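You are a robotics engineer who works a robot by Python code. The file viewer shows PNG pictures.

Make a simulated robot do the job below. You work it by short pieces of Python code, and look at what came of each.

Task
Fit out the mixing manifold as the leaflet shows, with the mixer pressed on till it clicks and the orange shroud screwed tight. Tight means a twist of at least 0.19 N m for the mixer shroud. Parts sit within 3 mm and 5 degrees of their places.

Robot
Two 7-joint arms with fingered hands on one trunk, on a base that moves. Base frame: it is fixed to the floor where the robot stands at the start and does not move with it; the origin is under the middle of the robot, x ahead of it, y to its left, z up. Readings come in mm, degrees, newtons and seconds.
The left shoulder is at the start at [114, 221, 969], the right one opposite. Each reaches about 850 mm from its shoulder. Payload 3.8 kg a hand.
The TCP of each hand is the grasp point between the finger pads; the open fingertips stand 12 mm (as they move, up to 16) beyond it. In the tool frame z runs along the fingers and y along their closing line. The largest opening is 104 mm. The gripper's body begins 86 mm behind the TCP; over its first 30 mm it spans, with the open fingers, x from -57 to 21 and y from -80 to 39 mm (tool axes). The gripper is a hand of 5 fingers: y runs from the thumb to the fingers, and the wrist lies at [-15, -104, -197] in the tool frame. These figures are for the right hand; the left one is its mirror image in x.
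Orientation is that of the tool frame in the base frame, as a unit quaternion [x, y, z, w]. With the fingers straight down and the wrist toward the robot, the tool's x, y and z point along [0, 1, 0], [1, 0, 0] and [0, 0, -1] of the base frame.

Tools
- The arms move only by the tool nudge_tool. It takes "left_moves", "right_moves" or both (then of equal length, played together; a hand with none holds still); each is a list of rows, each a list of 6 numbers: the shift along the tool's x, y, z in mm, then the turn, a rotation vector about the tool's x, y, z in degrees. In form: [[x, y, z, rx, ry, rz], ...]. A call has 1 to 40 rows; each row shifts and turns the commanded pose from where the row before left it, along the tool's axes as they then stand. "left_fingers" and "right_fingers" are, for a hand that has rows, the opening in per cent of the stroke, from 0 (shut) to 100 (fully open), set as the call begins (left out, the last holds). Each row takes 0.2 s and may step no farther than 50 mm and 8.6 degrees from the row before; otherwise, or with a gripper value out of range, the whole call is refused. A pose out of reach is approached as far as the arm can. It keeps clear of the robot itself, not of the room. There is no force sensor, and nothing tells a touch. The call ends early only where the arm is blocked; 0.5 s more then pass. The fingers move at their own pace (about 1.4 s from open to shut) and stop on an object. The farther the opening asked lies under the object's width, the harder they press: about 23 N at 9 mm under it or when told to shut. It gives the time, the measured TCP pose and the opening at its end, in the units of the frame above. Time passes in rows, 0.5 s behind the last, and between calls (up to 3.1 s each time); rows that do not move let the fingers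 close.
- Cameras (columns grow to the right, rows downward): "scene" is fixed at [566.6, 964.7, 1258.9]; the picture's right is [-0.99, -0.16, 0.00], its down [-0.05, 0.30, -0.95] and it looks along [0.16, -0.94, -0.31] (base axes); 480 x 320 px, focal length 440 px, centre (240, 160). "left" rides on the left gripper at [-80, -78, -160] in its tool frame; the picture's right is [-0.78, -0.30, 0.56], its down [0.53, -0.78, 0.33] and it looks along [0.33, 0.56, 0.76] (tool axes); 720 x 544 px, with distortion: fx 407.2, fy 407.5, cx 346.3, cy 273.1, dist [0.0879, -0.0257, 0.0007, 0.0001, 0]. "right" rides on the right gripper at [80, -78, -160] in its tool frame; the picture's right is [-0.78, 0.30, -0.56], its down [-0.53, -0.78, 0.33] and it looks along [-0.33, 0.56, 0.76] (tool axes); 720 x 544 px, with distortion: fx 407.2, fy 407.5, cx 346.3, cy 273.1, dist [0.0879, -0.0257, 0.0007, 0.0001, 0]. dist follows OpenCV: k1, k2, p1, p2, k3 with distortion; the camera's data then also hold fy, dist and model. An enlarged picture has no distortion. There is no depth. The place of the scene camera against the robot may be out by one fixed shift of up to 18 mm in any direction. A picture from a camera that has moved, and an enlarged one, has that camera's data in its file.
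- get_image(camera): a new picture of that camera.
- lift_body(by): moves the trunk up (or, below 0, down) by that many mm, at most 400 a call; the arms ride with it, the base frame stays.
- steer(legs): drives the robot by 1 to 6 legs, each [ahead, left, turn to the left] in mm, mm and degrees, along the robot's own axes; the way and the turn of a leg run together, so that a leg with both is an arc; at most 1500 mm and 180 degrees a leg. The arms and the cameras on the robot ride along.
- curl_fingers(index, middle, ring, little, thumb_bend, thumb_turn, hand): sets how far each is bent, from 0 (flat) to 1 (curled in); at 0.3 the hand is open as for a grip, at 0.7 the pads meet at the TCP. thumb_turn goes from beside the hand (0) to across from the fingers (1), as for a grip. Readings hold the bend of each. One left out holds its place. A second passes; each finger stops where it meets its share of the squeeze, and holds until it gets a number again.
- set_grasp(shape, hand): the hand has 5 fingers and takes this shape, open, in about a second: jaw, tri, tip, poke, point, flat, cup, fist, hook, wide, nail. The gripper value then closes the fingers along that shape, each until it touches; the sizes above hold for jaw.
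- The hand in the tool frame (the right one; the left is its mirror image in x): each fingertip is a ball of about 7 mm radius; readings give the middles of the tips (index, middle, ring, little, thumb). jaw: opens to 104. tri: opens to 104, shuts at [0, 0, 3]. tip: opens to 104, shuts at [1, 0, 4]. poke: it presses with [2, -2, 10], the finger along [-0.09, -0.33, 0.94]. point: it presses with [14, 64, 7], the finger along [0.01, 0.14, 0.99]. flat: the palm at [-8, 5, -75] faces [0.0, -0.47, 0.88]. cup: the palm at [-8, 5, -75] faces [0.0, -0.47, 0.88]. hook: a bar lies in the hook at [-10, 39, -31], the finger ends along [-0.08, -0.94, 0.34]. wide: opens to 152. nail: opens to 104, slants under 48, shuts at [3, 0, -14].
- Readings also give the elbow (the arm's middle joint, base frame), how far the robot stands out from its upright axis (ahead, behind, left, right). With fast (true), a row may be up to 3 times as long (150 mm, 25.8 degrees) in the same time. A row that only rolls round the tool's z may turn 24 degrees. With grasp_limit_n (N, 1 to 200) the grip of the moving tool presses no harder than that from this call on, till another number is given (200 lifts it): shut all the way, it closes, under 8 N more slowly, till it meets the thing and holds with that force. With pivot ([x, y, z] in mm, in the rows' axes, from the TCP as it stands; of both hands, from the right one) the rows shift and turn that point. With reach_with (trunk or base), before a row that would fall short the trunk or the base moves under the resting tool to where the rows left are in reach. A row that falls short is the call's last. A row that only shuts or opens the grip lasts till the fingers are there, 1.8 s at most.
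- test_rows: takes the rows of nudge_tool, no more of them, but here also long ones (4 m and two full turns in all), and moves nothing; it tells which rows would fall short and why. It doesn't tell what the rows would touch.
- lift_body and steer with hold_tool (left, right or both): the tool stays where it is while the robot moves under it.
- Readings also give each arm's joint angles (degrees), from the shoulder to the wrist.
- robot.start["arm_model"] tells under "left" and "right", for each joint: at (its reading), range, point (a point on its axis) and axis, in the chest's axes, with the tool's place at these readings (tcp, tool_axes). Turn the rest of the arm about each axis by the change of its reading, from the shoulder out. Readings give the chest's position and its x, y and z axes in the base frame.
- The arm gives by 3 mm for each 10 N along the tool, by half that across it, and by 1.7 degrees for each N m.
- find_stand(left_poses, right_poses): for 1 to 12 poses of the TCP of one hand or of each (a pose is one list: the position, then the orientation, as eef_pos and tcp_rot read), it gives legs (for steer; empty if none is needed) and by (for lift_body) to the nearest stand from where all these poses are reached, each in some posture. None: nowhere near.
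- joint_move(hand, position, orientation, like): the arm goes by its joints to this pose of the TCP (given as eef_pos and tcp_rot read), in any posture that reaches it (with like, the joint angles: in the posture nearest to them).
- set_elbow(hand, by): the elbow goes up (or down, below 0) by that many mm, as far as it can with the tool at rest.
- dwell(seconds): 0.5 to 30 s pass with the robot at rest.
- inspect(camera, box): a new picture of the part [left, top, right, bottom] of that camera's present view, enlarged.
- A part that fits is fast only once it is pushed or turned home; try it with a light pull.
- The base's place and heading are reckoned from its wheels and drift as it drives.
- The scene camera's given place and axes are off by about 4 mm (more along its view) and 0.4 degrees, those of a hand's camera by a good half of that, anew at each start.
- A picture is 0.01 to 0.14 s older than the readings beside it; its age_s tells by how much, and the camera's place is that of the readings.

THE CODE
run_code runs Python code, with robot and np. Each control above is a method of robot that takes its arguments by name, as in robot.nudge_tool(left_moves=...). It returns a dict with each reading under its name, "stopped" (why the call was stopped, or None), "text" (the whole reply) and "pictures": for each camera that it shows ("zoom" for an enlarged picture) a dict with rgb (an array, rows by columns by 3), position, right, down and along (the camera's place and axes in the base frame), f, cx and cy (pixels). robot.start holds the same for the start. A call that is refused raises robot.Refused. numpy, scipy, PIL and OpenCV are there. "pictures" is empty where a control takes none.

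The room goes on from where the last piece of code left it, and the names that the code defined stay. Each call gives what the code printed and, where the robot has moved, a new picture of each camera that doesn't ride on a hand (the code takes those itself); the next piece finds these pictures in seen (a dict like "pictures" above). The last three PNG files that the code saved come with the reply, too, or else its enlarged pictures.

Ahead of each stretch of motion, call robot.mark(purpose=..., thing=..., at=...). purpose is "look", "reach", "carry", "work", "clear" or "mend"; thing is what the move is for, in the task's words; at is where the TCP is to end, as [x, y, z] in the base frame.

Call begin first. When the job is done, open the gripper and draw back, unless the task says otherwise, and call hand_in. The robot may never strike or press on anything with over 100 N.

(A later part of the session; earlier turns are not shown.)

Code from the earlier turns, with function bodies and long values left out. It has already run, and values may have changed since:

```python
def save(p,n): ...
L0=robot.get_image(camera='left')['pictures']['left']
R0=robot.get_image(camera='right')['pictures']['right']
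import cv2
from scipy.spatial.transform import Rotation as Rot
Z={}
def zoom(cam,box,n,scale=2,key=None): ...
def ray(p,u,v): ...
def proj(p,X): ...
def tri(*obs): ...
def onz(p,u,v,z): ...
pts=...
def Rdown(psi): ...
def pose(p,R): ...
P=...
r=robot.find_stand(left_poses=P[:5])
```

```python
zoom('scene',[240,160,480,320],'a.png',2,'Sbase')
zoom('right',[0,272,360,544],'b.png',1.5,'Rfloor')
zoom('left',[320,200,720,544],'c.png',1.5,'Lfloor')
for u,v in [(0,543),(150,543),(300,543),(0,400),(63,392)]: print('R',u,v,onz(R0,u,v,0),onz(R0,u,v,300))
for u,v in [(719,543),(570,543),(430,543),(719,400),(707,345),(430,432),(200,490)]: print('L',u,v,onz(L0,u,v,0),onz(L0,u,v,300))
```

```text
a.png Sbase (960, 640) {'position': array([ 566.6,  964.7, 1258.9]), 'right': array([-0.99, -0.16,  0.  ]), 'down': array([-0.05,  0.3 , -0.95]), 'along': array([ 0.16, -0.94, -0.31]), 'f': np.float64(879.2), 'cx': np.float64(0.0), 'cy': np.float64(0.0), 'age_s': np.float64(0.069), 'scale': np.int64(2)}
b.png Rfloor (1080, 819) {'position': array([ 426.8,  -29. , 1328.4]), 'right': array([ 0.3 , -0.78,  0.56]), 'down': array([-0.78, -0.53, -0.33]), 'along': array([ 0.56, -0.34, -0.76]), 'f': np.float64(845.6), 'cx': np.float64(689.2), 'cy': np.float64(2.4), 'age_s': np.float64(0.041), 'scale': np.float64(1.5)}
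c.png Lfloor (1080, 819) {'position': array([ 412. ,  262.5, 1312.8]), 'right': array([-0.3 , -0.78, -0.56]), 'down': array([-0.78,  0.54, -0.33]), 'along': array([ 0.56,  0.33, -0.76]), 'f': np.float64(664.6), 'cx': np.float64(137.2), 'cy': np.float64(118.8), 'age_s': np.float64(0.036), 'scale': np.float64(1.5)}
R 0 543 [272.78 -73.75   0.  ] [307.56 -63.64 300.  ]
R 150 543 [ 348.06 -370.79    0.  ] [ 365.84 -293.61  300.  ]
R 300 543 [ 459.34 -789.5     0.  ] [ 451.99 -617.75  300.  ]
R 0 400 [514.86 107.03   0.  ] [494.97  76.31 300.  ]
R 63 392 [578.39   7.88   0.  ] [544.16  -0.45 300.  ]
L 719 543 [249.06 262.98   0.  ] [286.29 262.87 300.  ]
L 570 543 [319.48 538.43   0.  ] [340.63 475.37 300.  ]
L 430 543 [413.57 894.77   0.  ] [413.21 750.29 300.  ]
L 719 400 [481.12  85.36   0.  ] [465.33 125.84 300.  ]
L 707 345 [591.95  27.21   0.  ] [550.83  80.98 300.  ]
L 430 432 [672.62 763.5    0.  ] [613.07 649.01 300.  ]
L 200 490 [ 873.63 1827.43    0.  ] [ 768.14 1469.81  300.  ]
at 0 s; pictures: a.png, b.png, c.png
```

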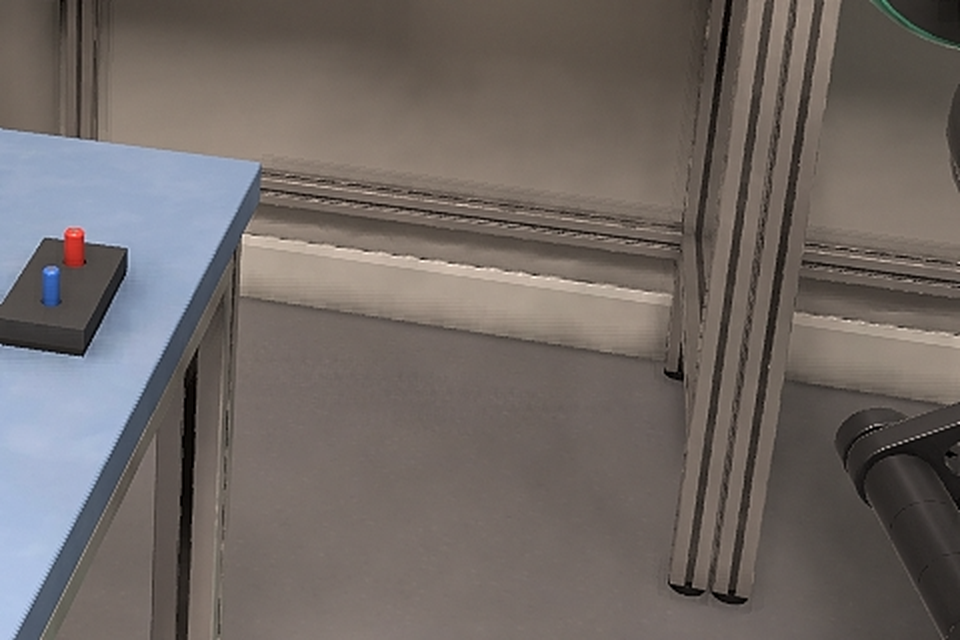

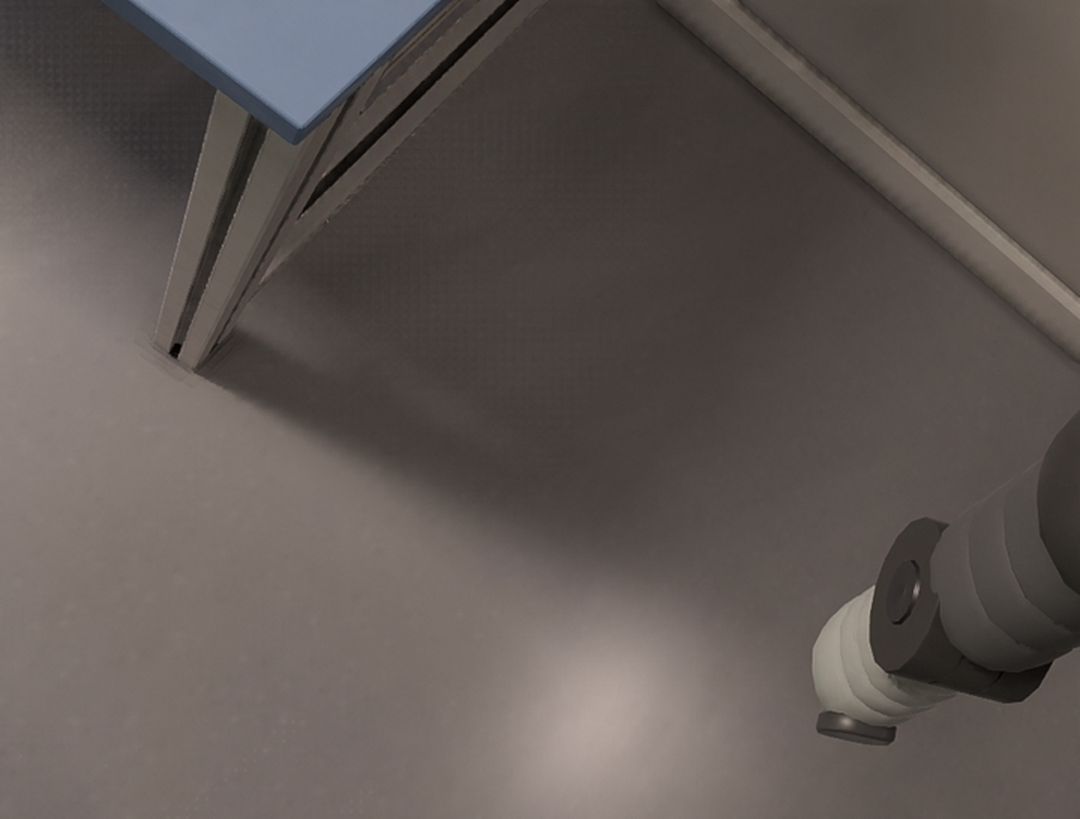

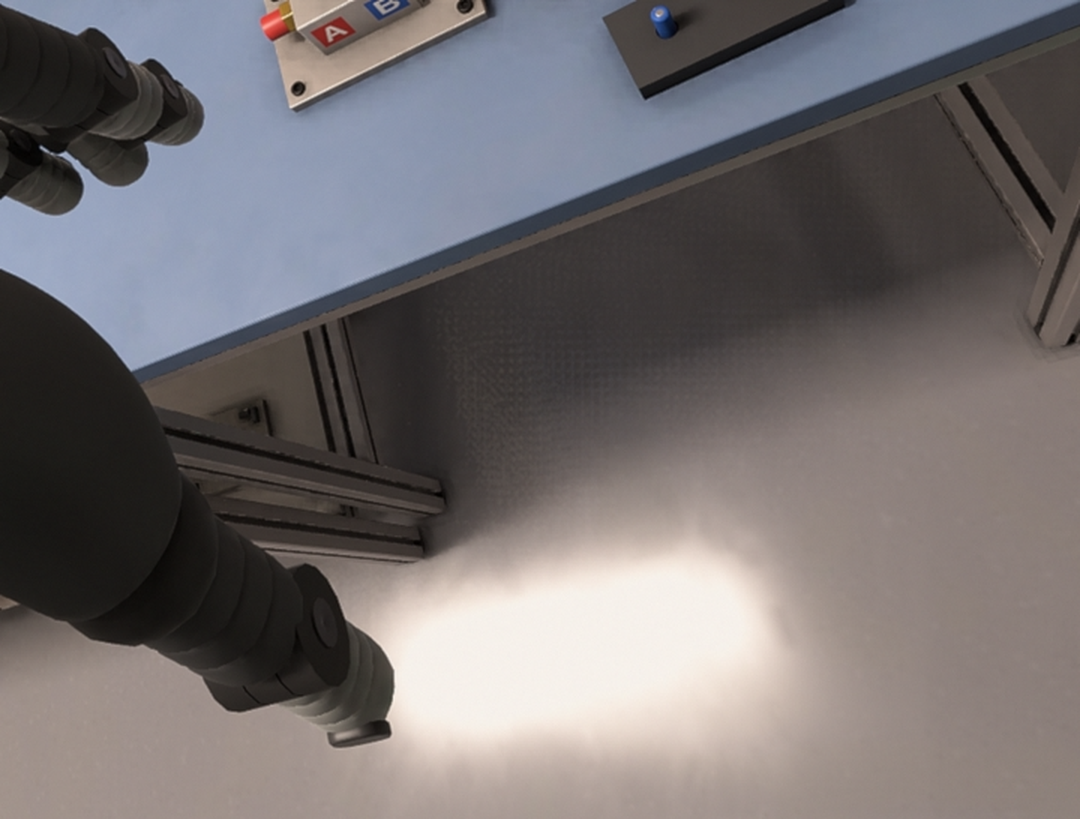

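```python
from scipy.optimize import least_squares
AM=robot.start['arm_model']
def fk(q,side='left',full=False):
    m=AM[side]; R=np.eye(3); t=np.zeros(3); pts=[]
    for i in range(7):
        a=np.array(m['axis'][i]);a/=np.linalg.norm(a);p=np.array(m['point'][i])
        pts.append(R@p+t)
        Ri=Rot.from_rotvec(a*np.radians(q[i]-m['at'][i])).as_matrix()
        t=R@(p-Ri@p)+t; R=R@Ri
    P=R@np.array(m['tcp'])+t; RR=R@np.array(m['tool_axes']).T
    return (P,RR,pts) if full else (P,RR)
def ik(p,R,cp,cR,q0,side='left',mar=3,w=0.002):
    pl=cR.T@(np.array(p)-cp); Rl=cR.T@R
    lo,hi=np.array(AM[side]['range']).T; lo=lo+mar; hi=hi-mar
    q0=np.clip(q0,lo+1e-3,hi-1e-3)
    def f(q):
        P,RR=fk(q,side); return np.r_[P-pl,200*Rot.from_matrix(RR@Rl.T).as_rotvec(),w*(q-q0)]
    s=least_squares(f,q0,bounds=(lo,hi),max_nfev=60)
    return s.x,np.linalg.norm(s.fun[:6])
def chestR(pitch,yaw=0): return Rot.from_euler('ZY',[yaw,pitch],degrees=True).as_matrix()
q0=np.array(AM['left']['at'])
import time;t0=time.time()
for cp,pitch in [((300,60,1180),15),((300,150,1180),15),((300,150,1280),10),((340,150,1230),10),((260,150,1280),10),((300,60,1280),10)]:
    cp=np.array(cp,float);cR=chestR(pitch)
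    qa,e=ik([790,328,1015],Rdown(0),cp,cR,[50,40,-40,80,60,-70,20],w=0.02)
    out=[]
    for sg in (1,-1):
        q=qa.copy();last=None
        for psi in range(0,sg*200,sg*15):
            q,e=ik([790,328,1015],Rdown(psi),cp,cR,q)
            if e>1:break
            last=(psi,np.round(q))
        out.append(last)
    print(cp,pitch,np.round(qa),out,round(time.time()-t0))
```

```text
[ 300.   60. 1180.] 15 [ 55.  62. -26. 122.  55. -88.  40.] [(135, array([ 137.,   29., -133.,   79.,  117., -109.,  169.])), (-180, array([ 131.,   30., -131.,   64.,  137., -112., -157.]))] 2
[ 300.  150. 1180.] 15 [ 63.  46. -35. 123.  44. -99.  47.] [(120, array([ 132.,   21., -122.,   80.,  112., -111.,  168.])), (-195, array([ 129.,   19., -127.,   64.,  136., -112., -161.]))] 3
[ 300.  150. 1280.] 10 [ 45.  49. -39. 122.  34. -86.  49.] [(120, array([ 122.,   15., -134.,   80.,  114.,  -96.,  169.])), (-195, array([ 102.,   24., -105.,   64.,  113., -112., -155.]))] 4
[ 340.  150. 1230.] 10 [ 47.  53. -36. 132.  40. -93.  53.] [(120, array([ 138.,   13., -143.,   93.,  127.,  -91.,  169.])), (-195, array([ 110.,   31., -107.,   79.,  120., -112., -147.]))] 6
[ 260.  150. 1280.] 10 [ 50.  44. -41. 113.  34. -84.  45.] [(135, array([ 116.,    8., -137.,   58.,  124., -101.,  169.])), (-195, array([ 104.,   13., -116.,   44.,  120., -112., -167.]))] 7
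[ 300.   60. 1280.] 10 [ 38.  65. -31. 121.  45. -73.  43.] [(135, array([ 126.,   23., -144.,   78.,  121.,  -94.,  169.])), (-195, array([ 105.,   34., -110.,   66.,  110., -112., -164.]))] 9
at 0 s; pictures: none, as the robot has not moved
```

```python
robot.mark(purpose='reach',thing='red pin',at=[659,169,878])
r=robot.lift_body(by=270,hold_tool='left'); print(r['text']); last=r
```

```text
t: 4.6
left_eef_pos: [486.9, 345.0, 1151.3]
left_tcp_rot: [0.707, 0.707, -0.001, -0.001]
left_width: 103.9
left_shape: jaw
left_bend: [0.3, 0.3, 0.3, 0.3, 0.3, 0.97]
left_fingertips: [[-5.8, 58.4, 2.9], [11.8, 59.7, 3.5], [28.0, 59.8, 0.3], [43.1, 57.7, -19.3], [0.2, -59.3, 1.6]]
left_joint angles: [103.1, 80.9, -89.0, 112.2, 76.3, -69.0, 33.9]
left_elbow: [95.1, 505.6, 1286.5]
right_eef_pos: [504.4, -111.5, 1437.1]
right_tcp_rot: [0.707, 0.707, -0.002, -0.002]
right_width: 103.6
right_shape: jaw
right_bend: [0.3, 0.3, 0.3, 0.3, 0.3, 0.97]
right_fingertips: [[5.6, 57.9, 2.8], [-10.9, 58.6, 4.2], [-28.4, 59.3, 0.2], [-43.0, 56.5, -17.9], [-0.2, -59.1, 1.9]]
right_joint angles: [124.5, 26.6, -72.2, 72.1, -98.7, 103.9, -136.2]
right_elbow: [245.7, -325.4, 1428.3]
trunk travel left (down, up): [-345.0, 111.0]
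robot x, y, heading: [0.8, -2.6, 0.2]
stands out: [582.0, 316.0, 570.0, 403.0]
chest position: [-19.1, 1.0, 1272.6]
chest axes: [[0.9994, 0.0, -0.0352], [0.0, 1.0, -0.0001], [0.0352, 0.0001, 0.9994]]
at 5 s; pictures: scene
```

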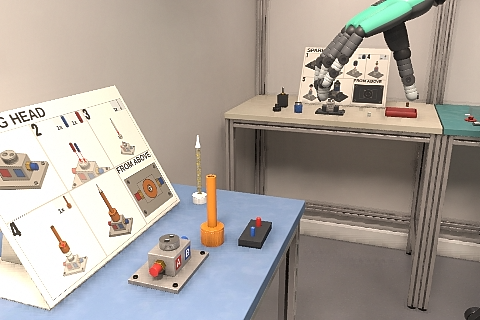

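```python
R1=robot.get_image(camera='right')['pictures']['right']; save(R1,'b.png')
for u,v in [(0,543),(60,543),(150,543),(0,480)]: print('R',u,v,onz(R1,u,v,0),onz(R1,u,v,300))
r=robot.find_stand(left_poses=P); print(r['text'])
cR=chestR(2)
for cp in [(215,0,1272),(215,100,1272),(240,120,1272),(270,150,1272)]:
    cp=np.array(cp,float)
    qa,e=ik([790,328,1015],Rdown(0),cp,cR,[50,40,-40,80,60,-70,20],w=0.02)
    out=[]
    for sg in (1,-1):
        q=qa.copy();last_=None
        for psi in range(0,sg*200,sg*10):
            q,e=ik([790,328,1015],Rdown(psi),cp,cR,q)
            if e>1 or q[3]<15:break
            last_=(psi,np.round(q))
        out.append(last_)
    print(cp,np.round(qa),out)
    for p,ps in [([790,328,905],-10),([808,40,965],-30),([790,328,1200],30)]:
        q,e=ik(p,Rdown(ps),cp,cR,qa); print('   ',p,np.round(q),round(e,1))
```

```text
R 0 543 [233.83 -82.92   0.  ] [270.14 -72.74 300.  ]
R 60 543 [ 266.65 -212.63    0.  ] [ 296.8  -178.11  300.  ]
R 150 543 [ 324.49 -440.47    0.  ] [ 343.79 -363.18  300.  ]
R 0 480 [355.66   8.5    0.  ] [369.11   1.52 300.  ]
legs: [[300.0, 225.0, 0.0], [0.0, 0.0, -15.0]]
by: 0.0
[ 215.    0. 1272.] [ 43.  58. -36.  98.  51. -68.  28.] [(140, array([  93.,   20., -111.,   35.,   91., -112.,  151.])), (-110, array([  79.,   26.,  -46.,   19.,   84., -109., -116.]))]
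    [790, 328, 905] [ 35.  55. -40.  88.  54. -51.  13.] 0.0
    [808, 40, 965] [ 59.  28. -62.  85.  48. -62.  21.] 0.0
    [790, 328, 1200] [  68.   47.  -36.   96.   39. -106.   50.] 0.0
[ 215.  100. 1272.] [ 47.  47. -42. 102.  40. -77.  38.] [(140, array([  95.,    8., -121.,   32.,  105., -112.,  159.])), (-130, array([  81.,   15.,  -56.,   18.,   87., -112., -124.]))]
    [790, 328, 905] [ 38.  46. -45.  94.  40. -58.  26.] 0.0
    [808, 40, 965] [ 64.  13. -69.  75.  43. -62.  29.] 0.0
    [790, 328, 1200] [  74.   37.  -44.   97.   37. -112.   60.] 0.0
[ 240.  120. 1272.] [ 44.  48. -42. 109.  38. -79.  42.] [(140, array([  99.,   13., -121.,   48.,  109., -110.,  169.])), (-180, array([  97.,    6., -140.,   25.,  145., -112., -169.]))]
    [790, 328, 905] [ 35.  47. -46. 100.  37. -60.  32.] 0.0
    [808, 40, 965] [ 63.  12. -70.  79.  40. -65.  33.] 0.0
    [790, 328, 1200] [  79.   41.  -53.  103.   46. -112.   69.] 0.0
[ 270.  150. 1272.] [ 42.  47. -43. 116.  35. -84.  48.] [(130, array([ 110.,   11., -135.,   65.,  120., -100.,  169.])), (-190, array([  95.,   17., -111.,   49.,  119., -112., -159.]))]
    [790, 328, 905] [ 33.  48. -48. 107.  32. -63.  39.] 0.0
    [808, 40, 965] [ 59.   9. -68.  83.  34. -69.  36.] 0.0
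    [790, 328, 1200] [  87.   43.  -63.  109.   54. -112.   80.] 0.0
at 5 s; pictures: scene, b.png
```

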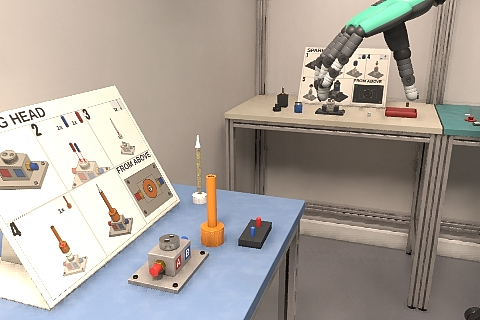

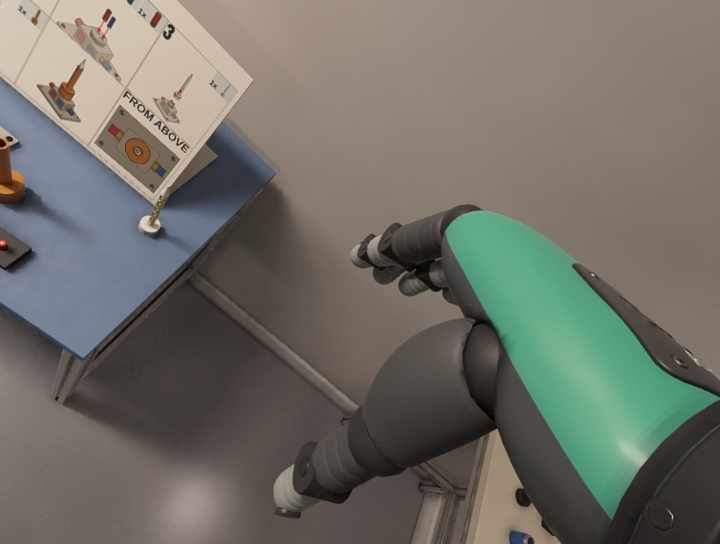

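```python
zoom('right',[55,0,175,90],'a.png',1.5)
zoom('right',[140,20,250,130],'b.png',1.5)
print(tri((R1,253,80),(seen['scene'],114,85)))
r=robot.steer(legs=[[255,50,0]]); print(r['text']); last=r
L1=robot.get_image(camera='left')['pictures']['left']; save(L1,'c.png')
```

```text
a.png None (1080, 819) {'position': array([ 427.3,  -28.7, 1598.4]), 'right': array([ 0.3 , -0.78,  0.56]), 'down': array([-0.78, -0.53, -0.33]), 'along': array([ 0.55, -0.34, -0.76]), 'f': np.float64(2554.5), 'cx': np.float64(1750.0), 'cy': np.float64(1645.2), 'age_s': np.float64(0.036), 'scale': np.float64(1.5)}
b.png None (1080, 819) {'position': array([ 427.3,  -28.7, 1598.4]), 'right': array([ 0.3 , -0.78,  0.56]), 'down': array([-0.78, -0.53, -0.33]), 'along': array([ 0.55, -0.34, -0.76]), 'f': np.float64(2096.1), 'cx': np.float64(1116.9), 'cy': np.float64(1263.0), 'age_s': np.float64(0.036), 'scale': np.float64(1.5)}
(array([1003.03,   31.65, 1110.21]), array([9.53, 9.53]))
t: 7.1
left_eef_pos: [742.8, 395.9, 1149.9]
left_tcp_rot: [0.706, 0.709, -0.001, 0.0]
left_width: 103.9
left_shape: jaw
left_bend: [0.3, 0.3, 0.3, 0.3, 0.3, 0.97]
left_fingertips: [[-5.8, 58.4, 2.9], [11.8, 59.7, 3.5], [28.0, 59.8, 0.3], [43.1, 57.7, -19.3], [0.2, -59.3, 1.6]]
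left_joint angles: [103.1, 80.8, -89.0, 112.3, 76.3, -69.1, 33.9]
left_elbow: [346.0, 558.0, 1286.5]
right_eef_pos: [763.9, -58.7, 1438.7]
right_tcp_rot: [0.706, 0.709, -0.002, -0.002]
right_width: 103.6
right_shape: jaw
right_bend: [0.3, 0.3, 0.3, 0.3, 0.3, 0.97]
right_fingertips: [[5.6, 57.9, 2.8], [-10.9, 58.6, 4.2], [-28.4, 59.3, 0.2], [-43.0, 56.5, -17.9], [-0.2, -59.1, 1.9]]
right_joint angles: [124.6, 26.6, -72.2, 72.0, -98.7, 104.0, -136.2]
right_elbow: [501.4, -277.5, 1427.4]
trunk travel left (down, up): [-344.0, 113.0]
robot x, y, heading: [252.8, 52.2, 0.3]
stands out: [585.0, 385.0, 570.0, 402.0]
chest position: [238.1, 49.6, 1272.3]
chest axes: [[0.9993, 0.0043, -0.0373], [-0.0043, 1.0, -0.0005], [0.0373, 0.0006, 0.9993]]
at 7 s; pictures: scene, a.png, b.png, c.png
```

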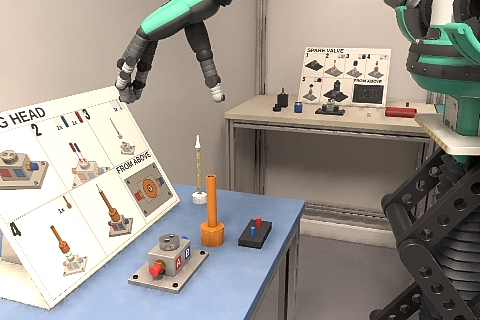

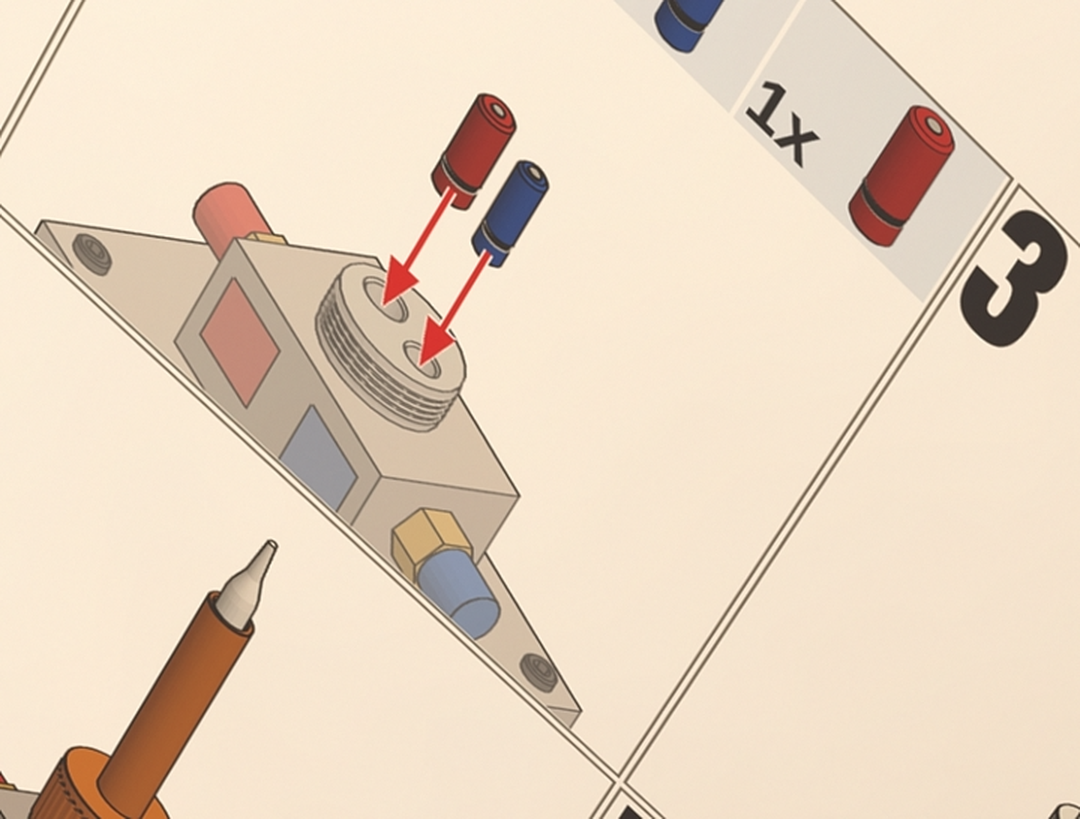

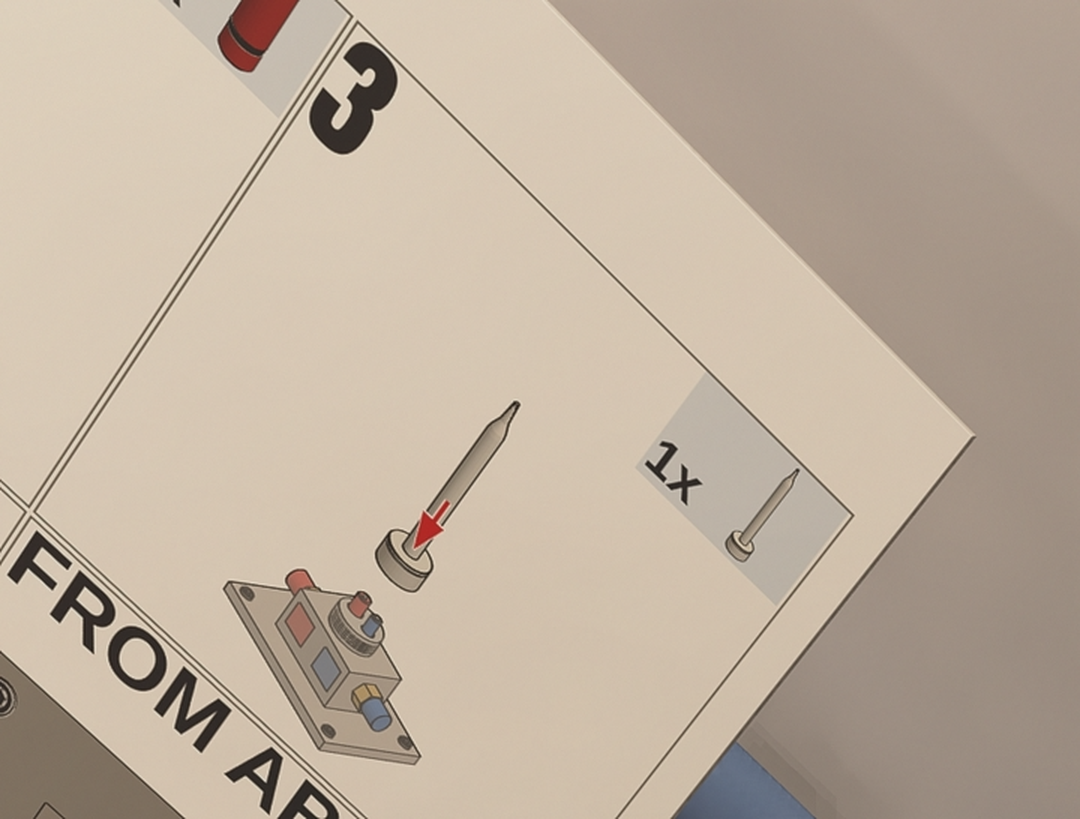

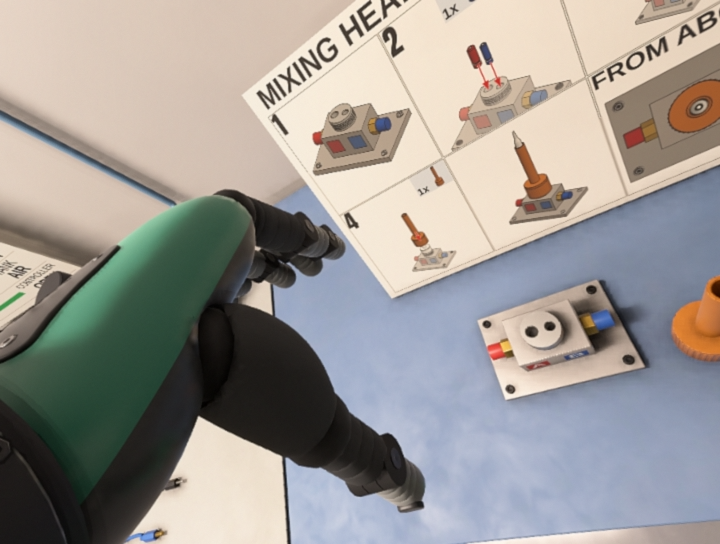

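```python
zoom('left',[470,270,655,410],'a.png',1.5,'L1man')
zoom('left',[505,298,585,358],'b.png',1.5,'L1boss')
zoom('left',[400,20,600,170],'c.png',1.5)
def Rq(q): return Rot.from_quat(q).as_matrix()
for p,r_ in ((L0,robot.start),(L1,last)):
    R=Rq(r_['left_tcp_rot']); print(R.T@(p['position']-np.array(r_['left_eef_pos'])), np.round(R.T@np.array([p['right'],p['down'],p['along']]).T,4).T.tolist())
```

```text
a.png L1man (1080, 819) {'position': array([ 667.3,  314.8, 1311.1]), 'right': array([-0.29, -0.78, -0.56]), 'down': array([-0.78,  0.53, -0.33]), 'along': array([ 0.55,  0.34, -0.76]), 'f': np.float64(1617.7), 'cx': np.float64(-471.5), 'cy': np.float64(12.3), 'age_s': np.float64(0.022), 'scale': np.float64(1.5)}
b.png L1boss (1080, 819) {'position': array([ 667.3,  314.8, 1311.1]), 'right': array([-0.29, -0.78, -0.56]), 'down': array([-0.78,  0.53, -0.33]), 'along': array([ 0.55,  0.34, -0.76]), 'f': np.float64(3752.8), 'cx': np.float64(-1431.4), 'cy': np.float64(-222.6), 'age_s': np.float64(0.022), 'scale': np.float64(1.5)}
c.png None (1080, 819) {'position': array([ 667.3,  314.8, 1311.1]), 'right': array([-0.29, -0.78, -0.56]), 'down': array([-0.78,  0.53, -0.33]), 'along': array([ 0.55,  0.34, -0.76]), 'f': np.float64(1515.2), 'cx': np.float64(-194.3), 'cy': np.float64(916.6), 'age_s': np.float64(0.022), 'scale': np.float64(1.5)}
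[ -80.7  -74.9 -160.3] [[-0.7756, -0.2972, 0.5569], [0.5361, -0.7759, 0.3325], [0.3333, 0.5565, 0.761]]
[ -81.01  -76.07 -160.98] [[-0.7761, -0.2962, 0.5568], [0.5337, -0.7787, 0.3297], [0.336, 0.5531, 0.7623]]
at 7 s; pictures: a.png, b.png, c.png
```

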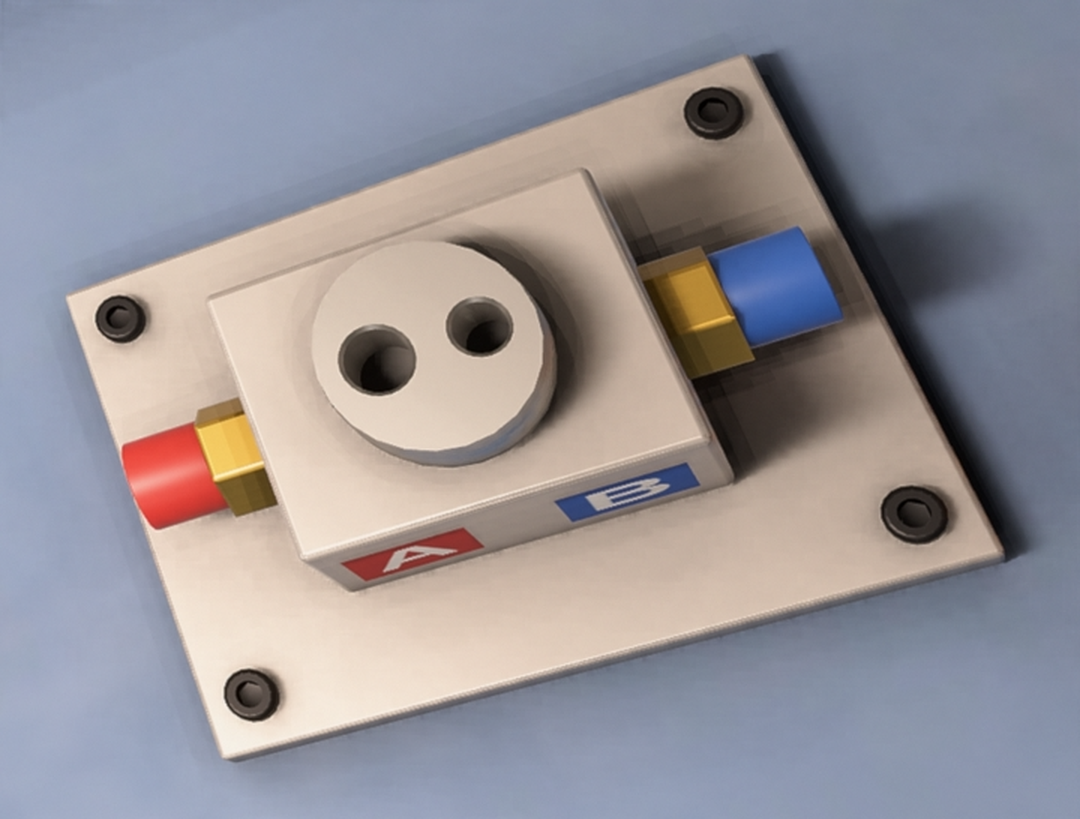

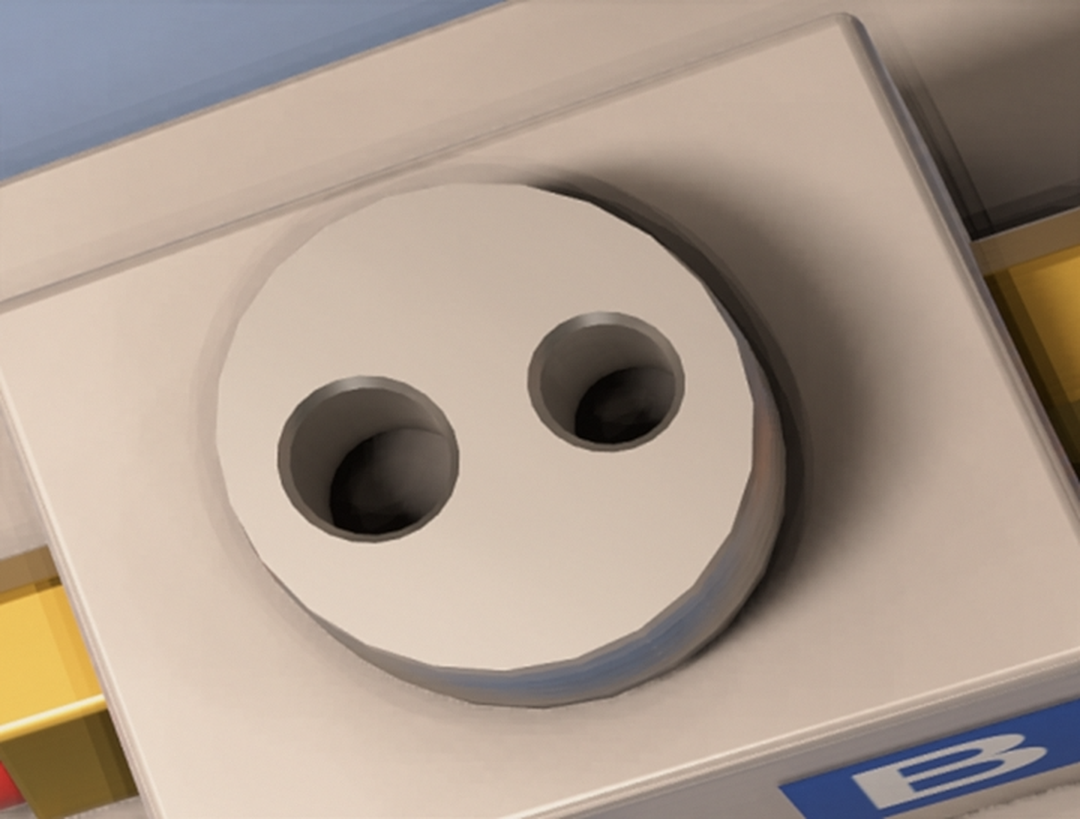

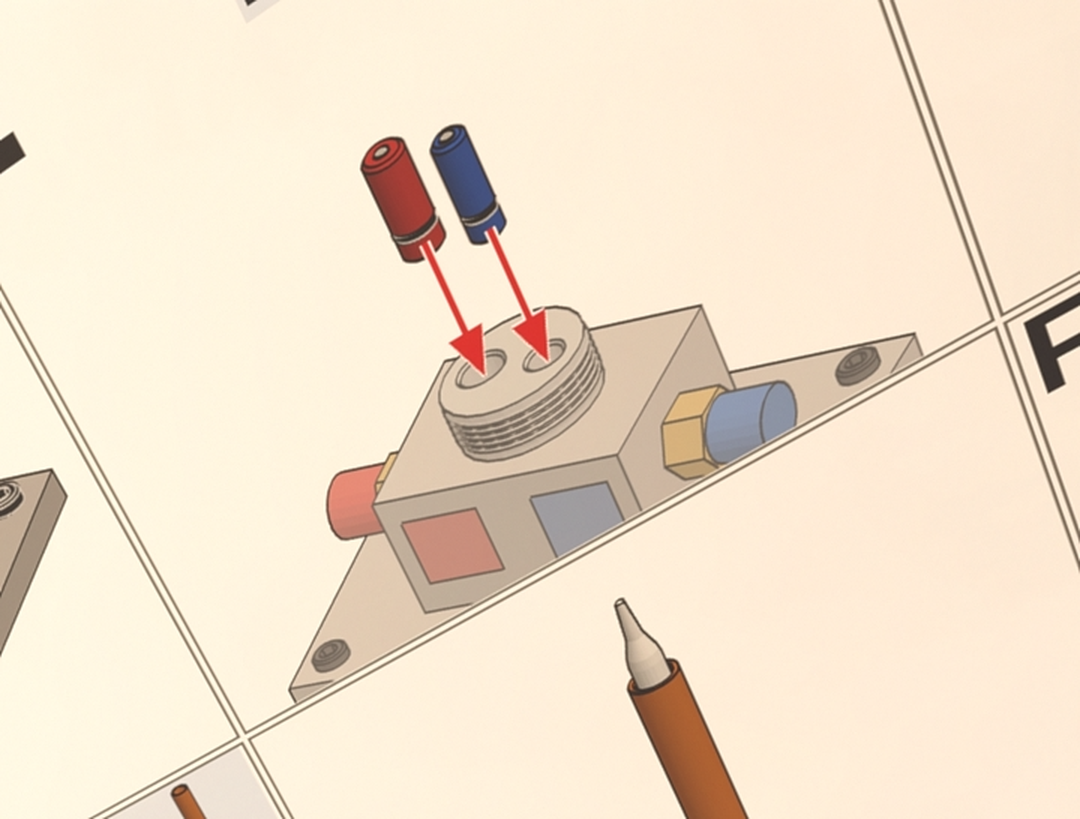

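```python
from scipy.spatial.transform import Slerp
from scipy.interpolate import PchipInterpolator
def camR(p): 
    M=np.array([p['right'],p['down'],p['along']]).T; U,_,Vt=np.linalg.svd(M); return U@Vt
MOUNT_R=Rdown(0).T@camR(L0); MOUNT_P=np.array([-80.5,-76.,-160.5])
LOG=[]
def tool_of(p):
    R=camR(p)@MOUNT_R.T; return np.array(p['position'])-R@MOUNT_P,R
def yaw_tilt(R):
    psi=np.degrees(np.arctan2(R[1,1],R[0,1])); return round(psi,2),np.round(np.degrees(R[:2,2]),2)
def look(n=None):
    p=dict(robot.get_image(camera='left')['pictures']['left'])
    if n: save(p,n)
    return p
def where():
    return tool_of(look())
CMD=list(tool_of(L1))
def plan(wps,start=None,v=35,w=7.0,ease=True,minrows=2):
    """wps: list of (pos,R); smooth path through them; returns poses"""
    p0,R0_=start if start is not None else CMD
    Ps=[np.array(p0,float)]+[np.array(a,float) for a,b in wps]; Rs=[R0_]+[b for a,b in wps]
    d=[max(np.linalg.norm(Ps[i+1]-Ps[i])/v,np.degrees(Rot.from_matrix(Rs[i].T@Rs[i+1]).magnitude())/w,1e-3) for i in range(len(wps))]
    T=np.r_[0,np.cumsum(d)]
    fp=PchipInterpolator(T,np.array(Ps)); fr=Slerp(T,Rot.from_matrix(np.array(Rs)))
    n=max(minrows,int(np.ceil(T[-1]))+(2 if ease and T[-1]>2 else 0))
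    while True:
        wt=np.ones(n)
        if ease and n>=5: wt[[0,-1]]=0.35; wt[[1,-2]]=0.75
        ts=np.minimum(np.cumsum(wt)/wt.sum()*T[-1],T[-1])
        out=[(fp(t),fr(t).as_matrix()) for t in ts]
        rw=np.array(rows_of(out,(p0,R0_)))
        if np.linalg.norm(rw[:,:3],axis=1).max()<49 and np.linalg.norm(rw[:,3:],axis=1).max()<8.4: return out
        n+=1
def rows_of(poses,start=None):
    p,R=start if start is not None else CMD; rows=[]
    for p1,R1_ in poses:
        rows.append([float(x) for x in np.r_[R.T@(p1-p),Rot.from_matrix(R.T@R1_).as_rotvec(degrees=True)]]); p,R=p1,R1_
    return rows
def run(poses,fingers=None,quiet=False,**kw):
    global last
    rows=rows_of(poses)
    if fingers is not None: kw['left_fingers']=fingers
    r=robot.nudge_tool(left_moves=rows,**kw); last=r
    CMD[0],CMD[1]=np.array(poses[-1][0]),poses[-1][1]
    p=look(); P_,R_=tool_of(p); LOG.append((r['t'],CMD[0].copy(),CMD[1].copy(),p['position'].copy(),camR(p),np.array(r['left_eef_pos']),r['left_tcp_rot']))
    if not quiet or r['stopped']:
        print('t',r['t'],'rows',len(rows),'stopped',r['stopped'],'| cmd',CMD[0],yaw_tilt(CMD[1]),'| cam',P_,yaw_tilt(R_),'| read',r['left_eef_pos'],'w',r['left_width'])
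        print('   q',r['left_joint angles'],'elbow',r['left_elbow'],'chest',r['chest position'],'tips',r['left_fingertips'])
    return r
def go(wps,fingers=None,v=35,w=7.0,**kw): return run(plan(wps,v=v,w=w),fingers,**kw)
def test(wps,**kw):
    r=robot.test_rows(left_moves=rows_of(plan(wps,**kw))); print(r['text'][:600])
for k,o in {'holeA':[('Lman',356,336),('L1boss',368,459)],'holeB':[('Lman',435,292),('L1boss',606,381)],
 'blkFL':[('Lman',309,533),('L1man',303,556)],'plFL':[('Lman',286,773),('L1man',224,757)],'plBR':[('Lman',750,114),('L1man',746,55)]}.items(): print(k,*tri(*o))
W=[([680,260,1065],Rdown(35)),([660,213,1000],Rdown(55)),([660,213,945],Rdown(55))]
test(W)
robot.mark(purpose='reach',thing='blue pin',at=[662,213,878])
r=robot.set_grasp(shape='tip',hand='left'); print(r['left_fingertips'],r['left_bend'],r['left_width'])
go(W,fingers=28)
L2=look('a.png')
zoom('scene',[150,80,390,260],'b.png',2,'S2')
```

```text
holeA [785.8  337.57 906.89] [1.82 1.82]
holeB [783.3  321.97 906.41] [1.91 1.91]
blkFL [767.64 364.36 892.54] [1.71 1.71]
plFL [751.56 397.05 858.95] [1.71 1.71]
plBR [817.98 262.71 855.5 ] [2.17 2.17]
every row is in reach
left fingertips at the last pose, as now bent (base frame): [[697.0, 257.0, 944.0], [683.0, 268.0, 943.0], [670.0, 279.0, 947.0], [656.0, 285.0, 965.0], [624.0, 165.0, 944.0]]
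[[-1.5, 57.6, 2.8], [8.8, -3.9, -46.1], [25.2, -7.3, -51.0], [36.6, -9.0, -56.9], [0.2, -59.3, 1.6]] [0.31, 0.92, 0.93, 0.93, 0.3, 0.97] 103.3
t 11.0 rows 12 stopped None | cmd [660. 213. 945.] (np.float64(55.0), array([0., 0.])) | cam [659.33 212.3  944.14] (np.float64(55.07), array([ 0.32, -0.07])) | read [658.8, 213.8, 944.5] w 29.7
   q [81.7, 41.8, -102.9, 119.6, 47.1, -103.7, 135.2] elbow [508.0, 447.3, 1225.5] chest [235.4, 50.0, 1274.0] tips [[0.4, 21.5, 4.3], [8.7, -4.4, -47.3], [24.8, -7.3, -55.8], [37.1, -8.5, -61.6], [-0.6, -23.4, 3.2]]
b.png S2 (960, 640) {'position': array([ 566.6,  964.7, 1258.9]), 'right': array([-0.99, -0.16,  0.  ]), 'down': array([-0.05,  0.3 , -0.95]), 'along': array([ 0.16, -0.94, -0.31]), 'f': np.float64(781.5), 'cx': np.float64(186.7), 'cy': np.float64(142.2), 'age_s': np.float64(0.126), 'scale': np.int64(2)}
at 11 s; pictures: scene, a.png, b.png
```

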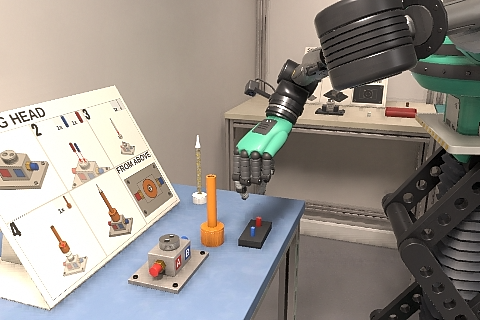

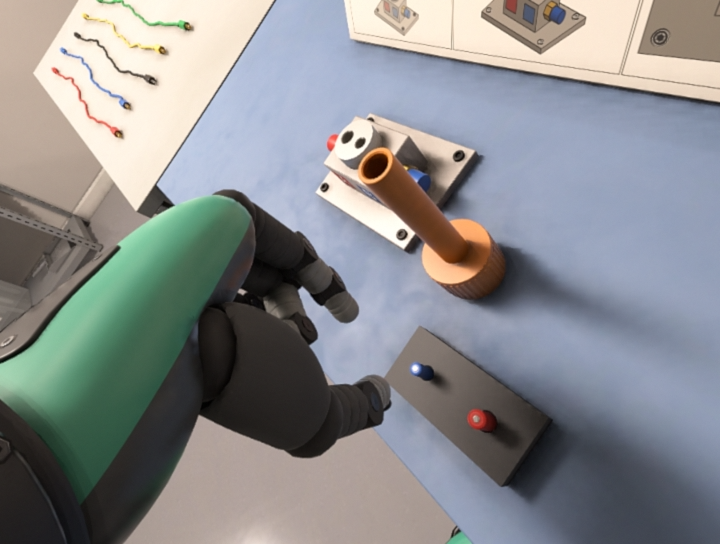

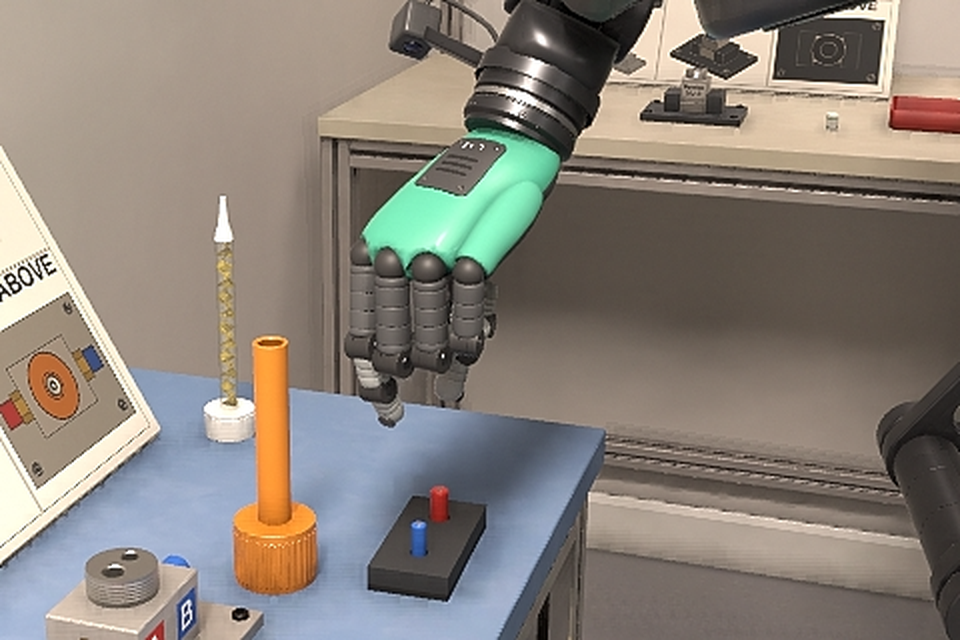

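```python
zoom('left',[310,280,520,450],'a.png',1.5,'L2tips')
zoom('left',[305,105,505,255],'b.png',1.5,'L2man')
zoom('scene',[215,165,305,240],'c.png',2,'S2tips')
```

```text
a.png L2tips (1080, 819) {'position': array([ 680.9,  104.1, 1104.9]), 'right': array([ 0.47, -0.69, -0.55]), 'down': array([-0.88, -0.33, -0.34]), 'along': array([ 0.05,  0.65, -0.76]), 'f': np.float64(1331.4), 'cx': np.float64(139.3), 'cy': np.float64(-22.3), 'age_s': np.float64(0.026), 'scale': np.float64(1.5)}
b.png L2man (1080, 819) {'position': array([ 680.9,  104.1, 1104.9]), 'right': array([ 0.47, -0.69, -0.55]), 'down': array([-0.88, -0.33, -0.34]), 'along': array([ 0.05,  0.65, -0.76]), 'f': np.float64(1480.5), 'cx': np.float64(150.0), 'cy': np.float64(606.9), 'age_s': np.float64(0.026), 'scale': np.float64(1.5)}
c.png S2tips (960, 640) {'position': array([ 566.6,  964.7, 1258.9]), 'right': array([-0.99, -0.16,  0.  ]), 'down': array([-0.05,  0.3 , -0.95]), 'along': array([ 0.16, -0.94, -0.31]), 'f': np.float64(1875.6), 'cx': np.float64(154.7), 'cy': np.float64(-21.3), 'age_s': np.float64(0.126), 'scale': np.int64(2)}
at 11 s; pictures: a.png, b.png, c.png
```

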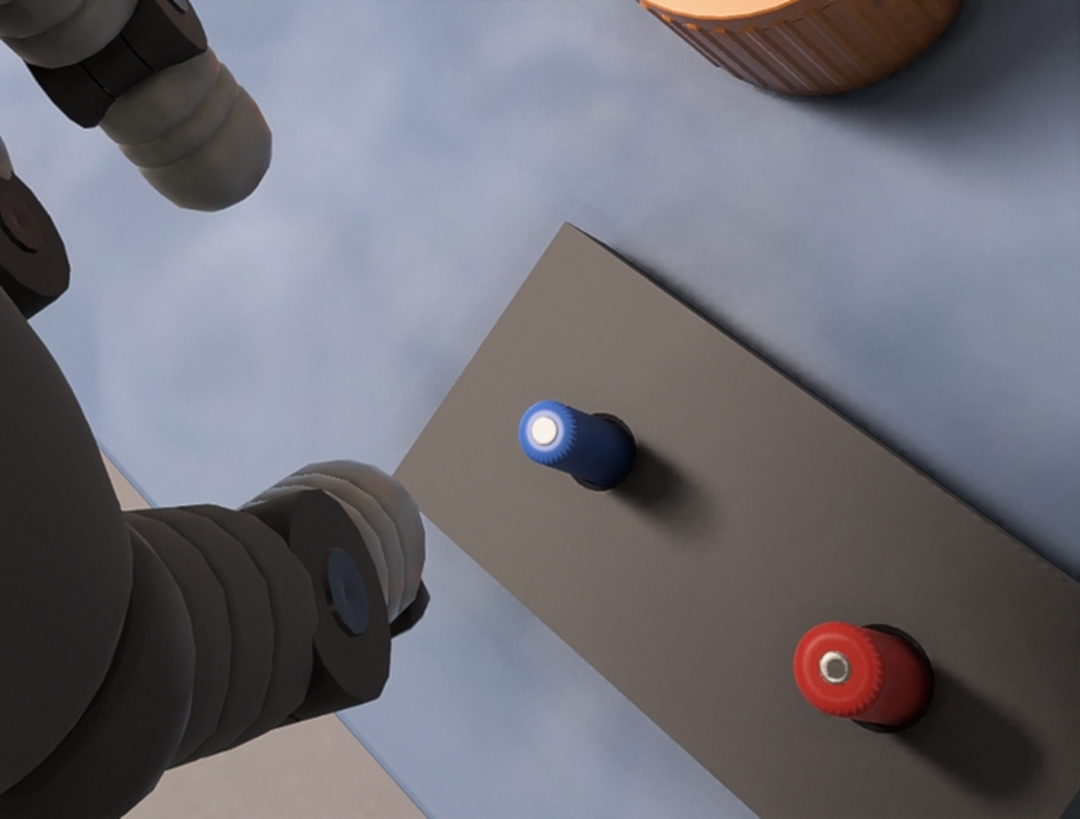

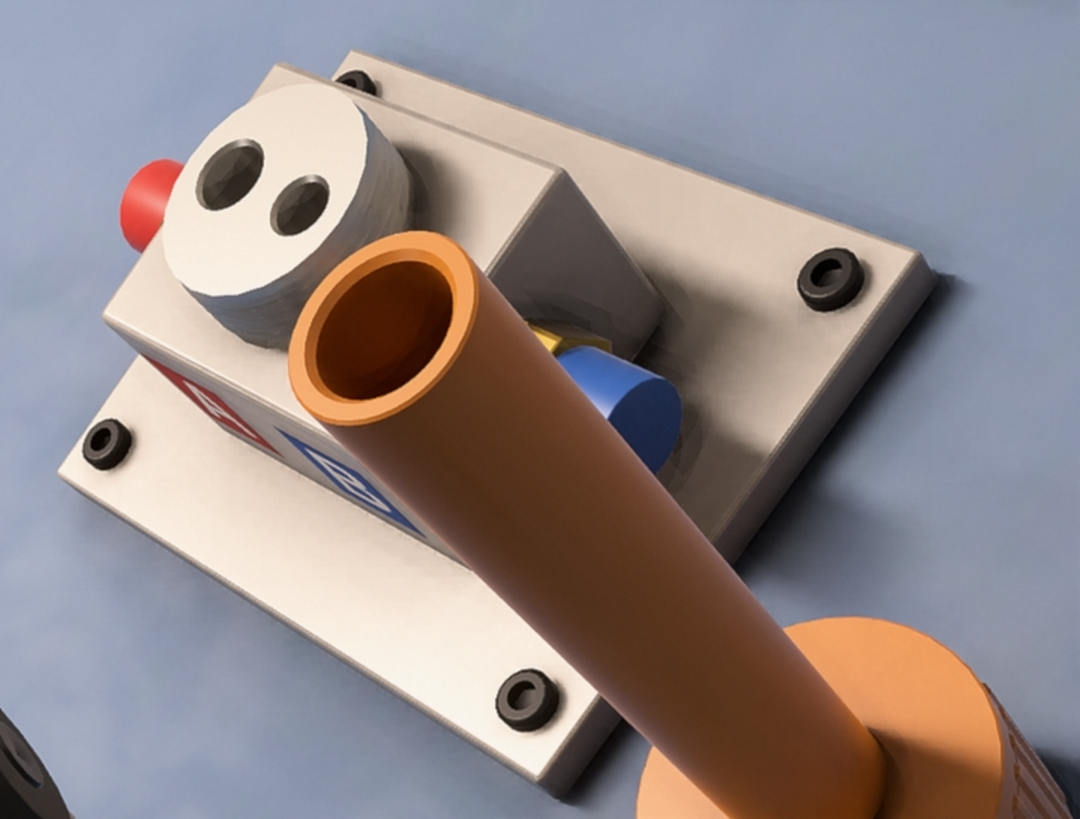

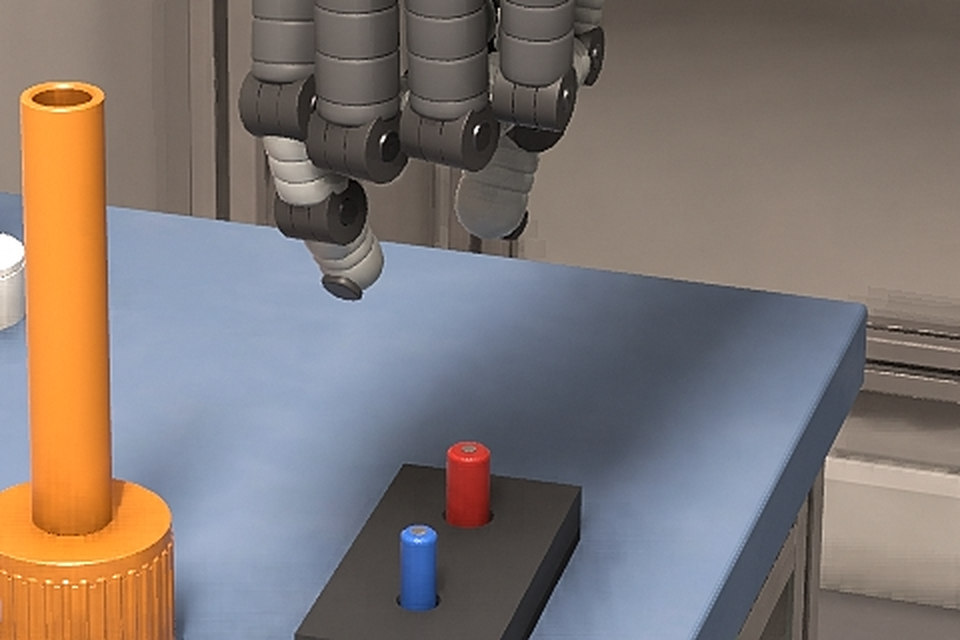

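```python
zoom('left',[375,320,565,495],'a.png',1.5,'L2rack')
zoom('left',[345,135,525,305],'b.png',1.5,'L2shr')
```

```text
a.png L2rack (1080, 819) {'position': array([ 680.9,  104.1, 1104.9]), 'right': array([ 0.47, -0.69, -0.55]), 'down': array([-0.88, -0.33, -0.34]), 'along': array([ 0.05,  0.65, -0.76]), 'f': np.float64(1302.9), 'cx': np.float64(-26.8), 'cy': np.float64(-146.4), 'age_s': np.float64(0.026), 'scale': np.float64(1.5)}
b.png L2shr (1080, 819) {'position': array([ 680.9,  104.1, 1104.9]), 'right': array([ 0.47, -0.69, -0.55]), 'down': array([-0.88, -0.33, -0.34]), 'along': array([ 0.05,  0.65, -0.76]), 'f': np.float64(1318.9), 'cx': np.float64(77.1), 'cy': np.float64(443.1), 'age_s': np.float64(0.026), 'scale': np.float64(1.5)}
at 11 s; pictures: a.png, b.png
```

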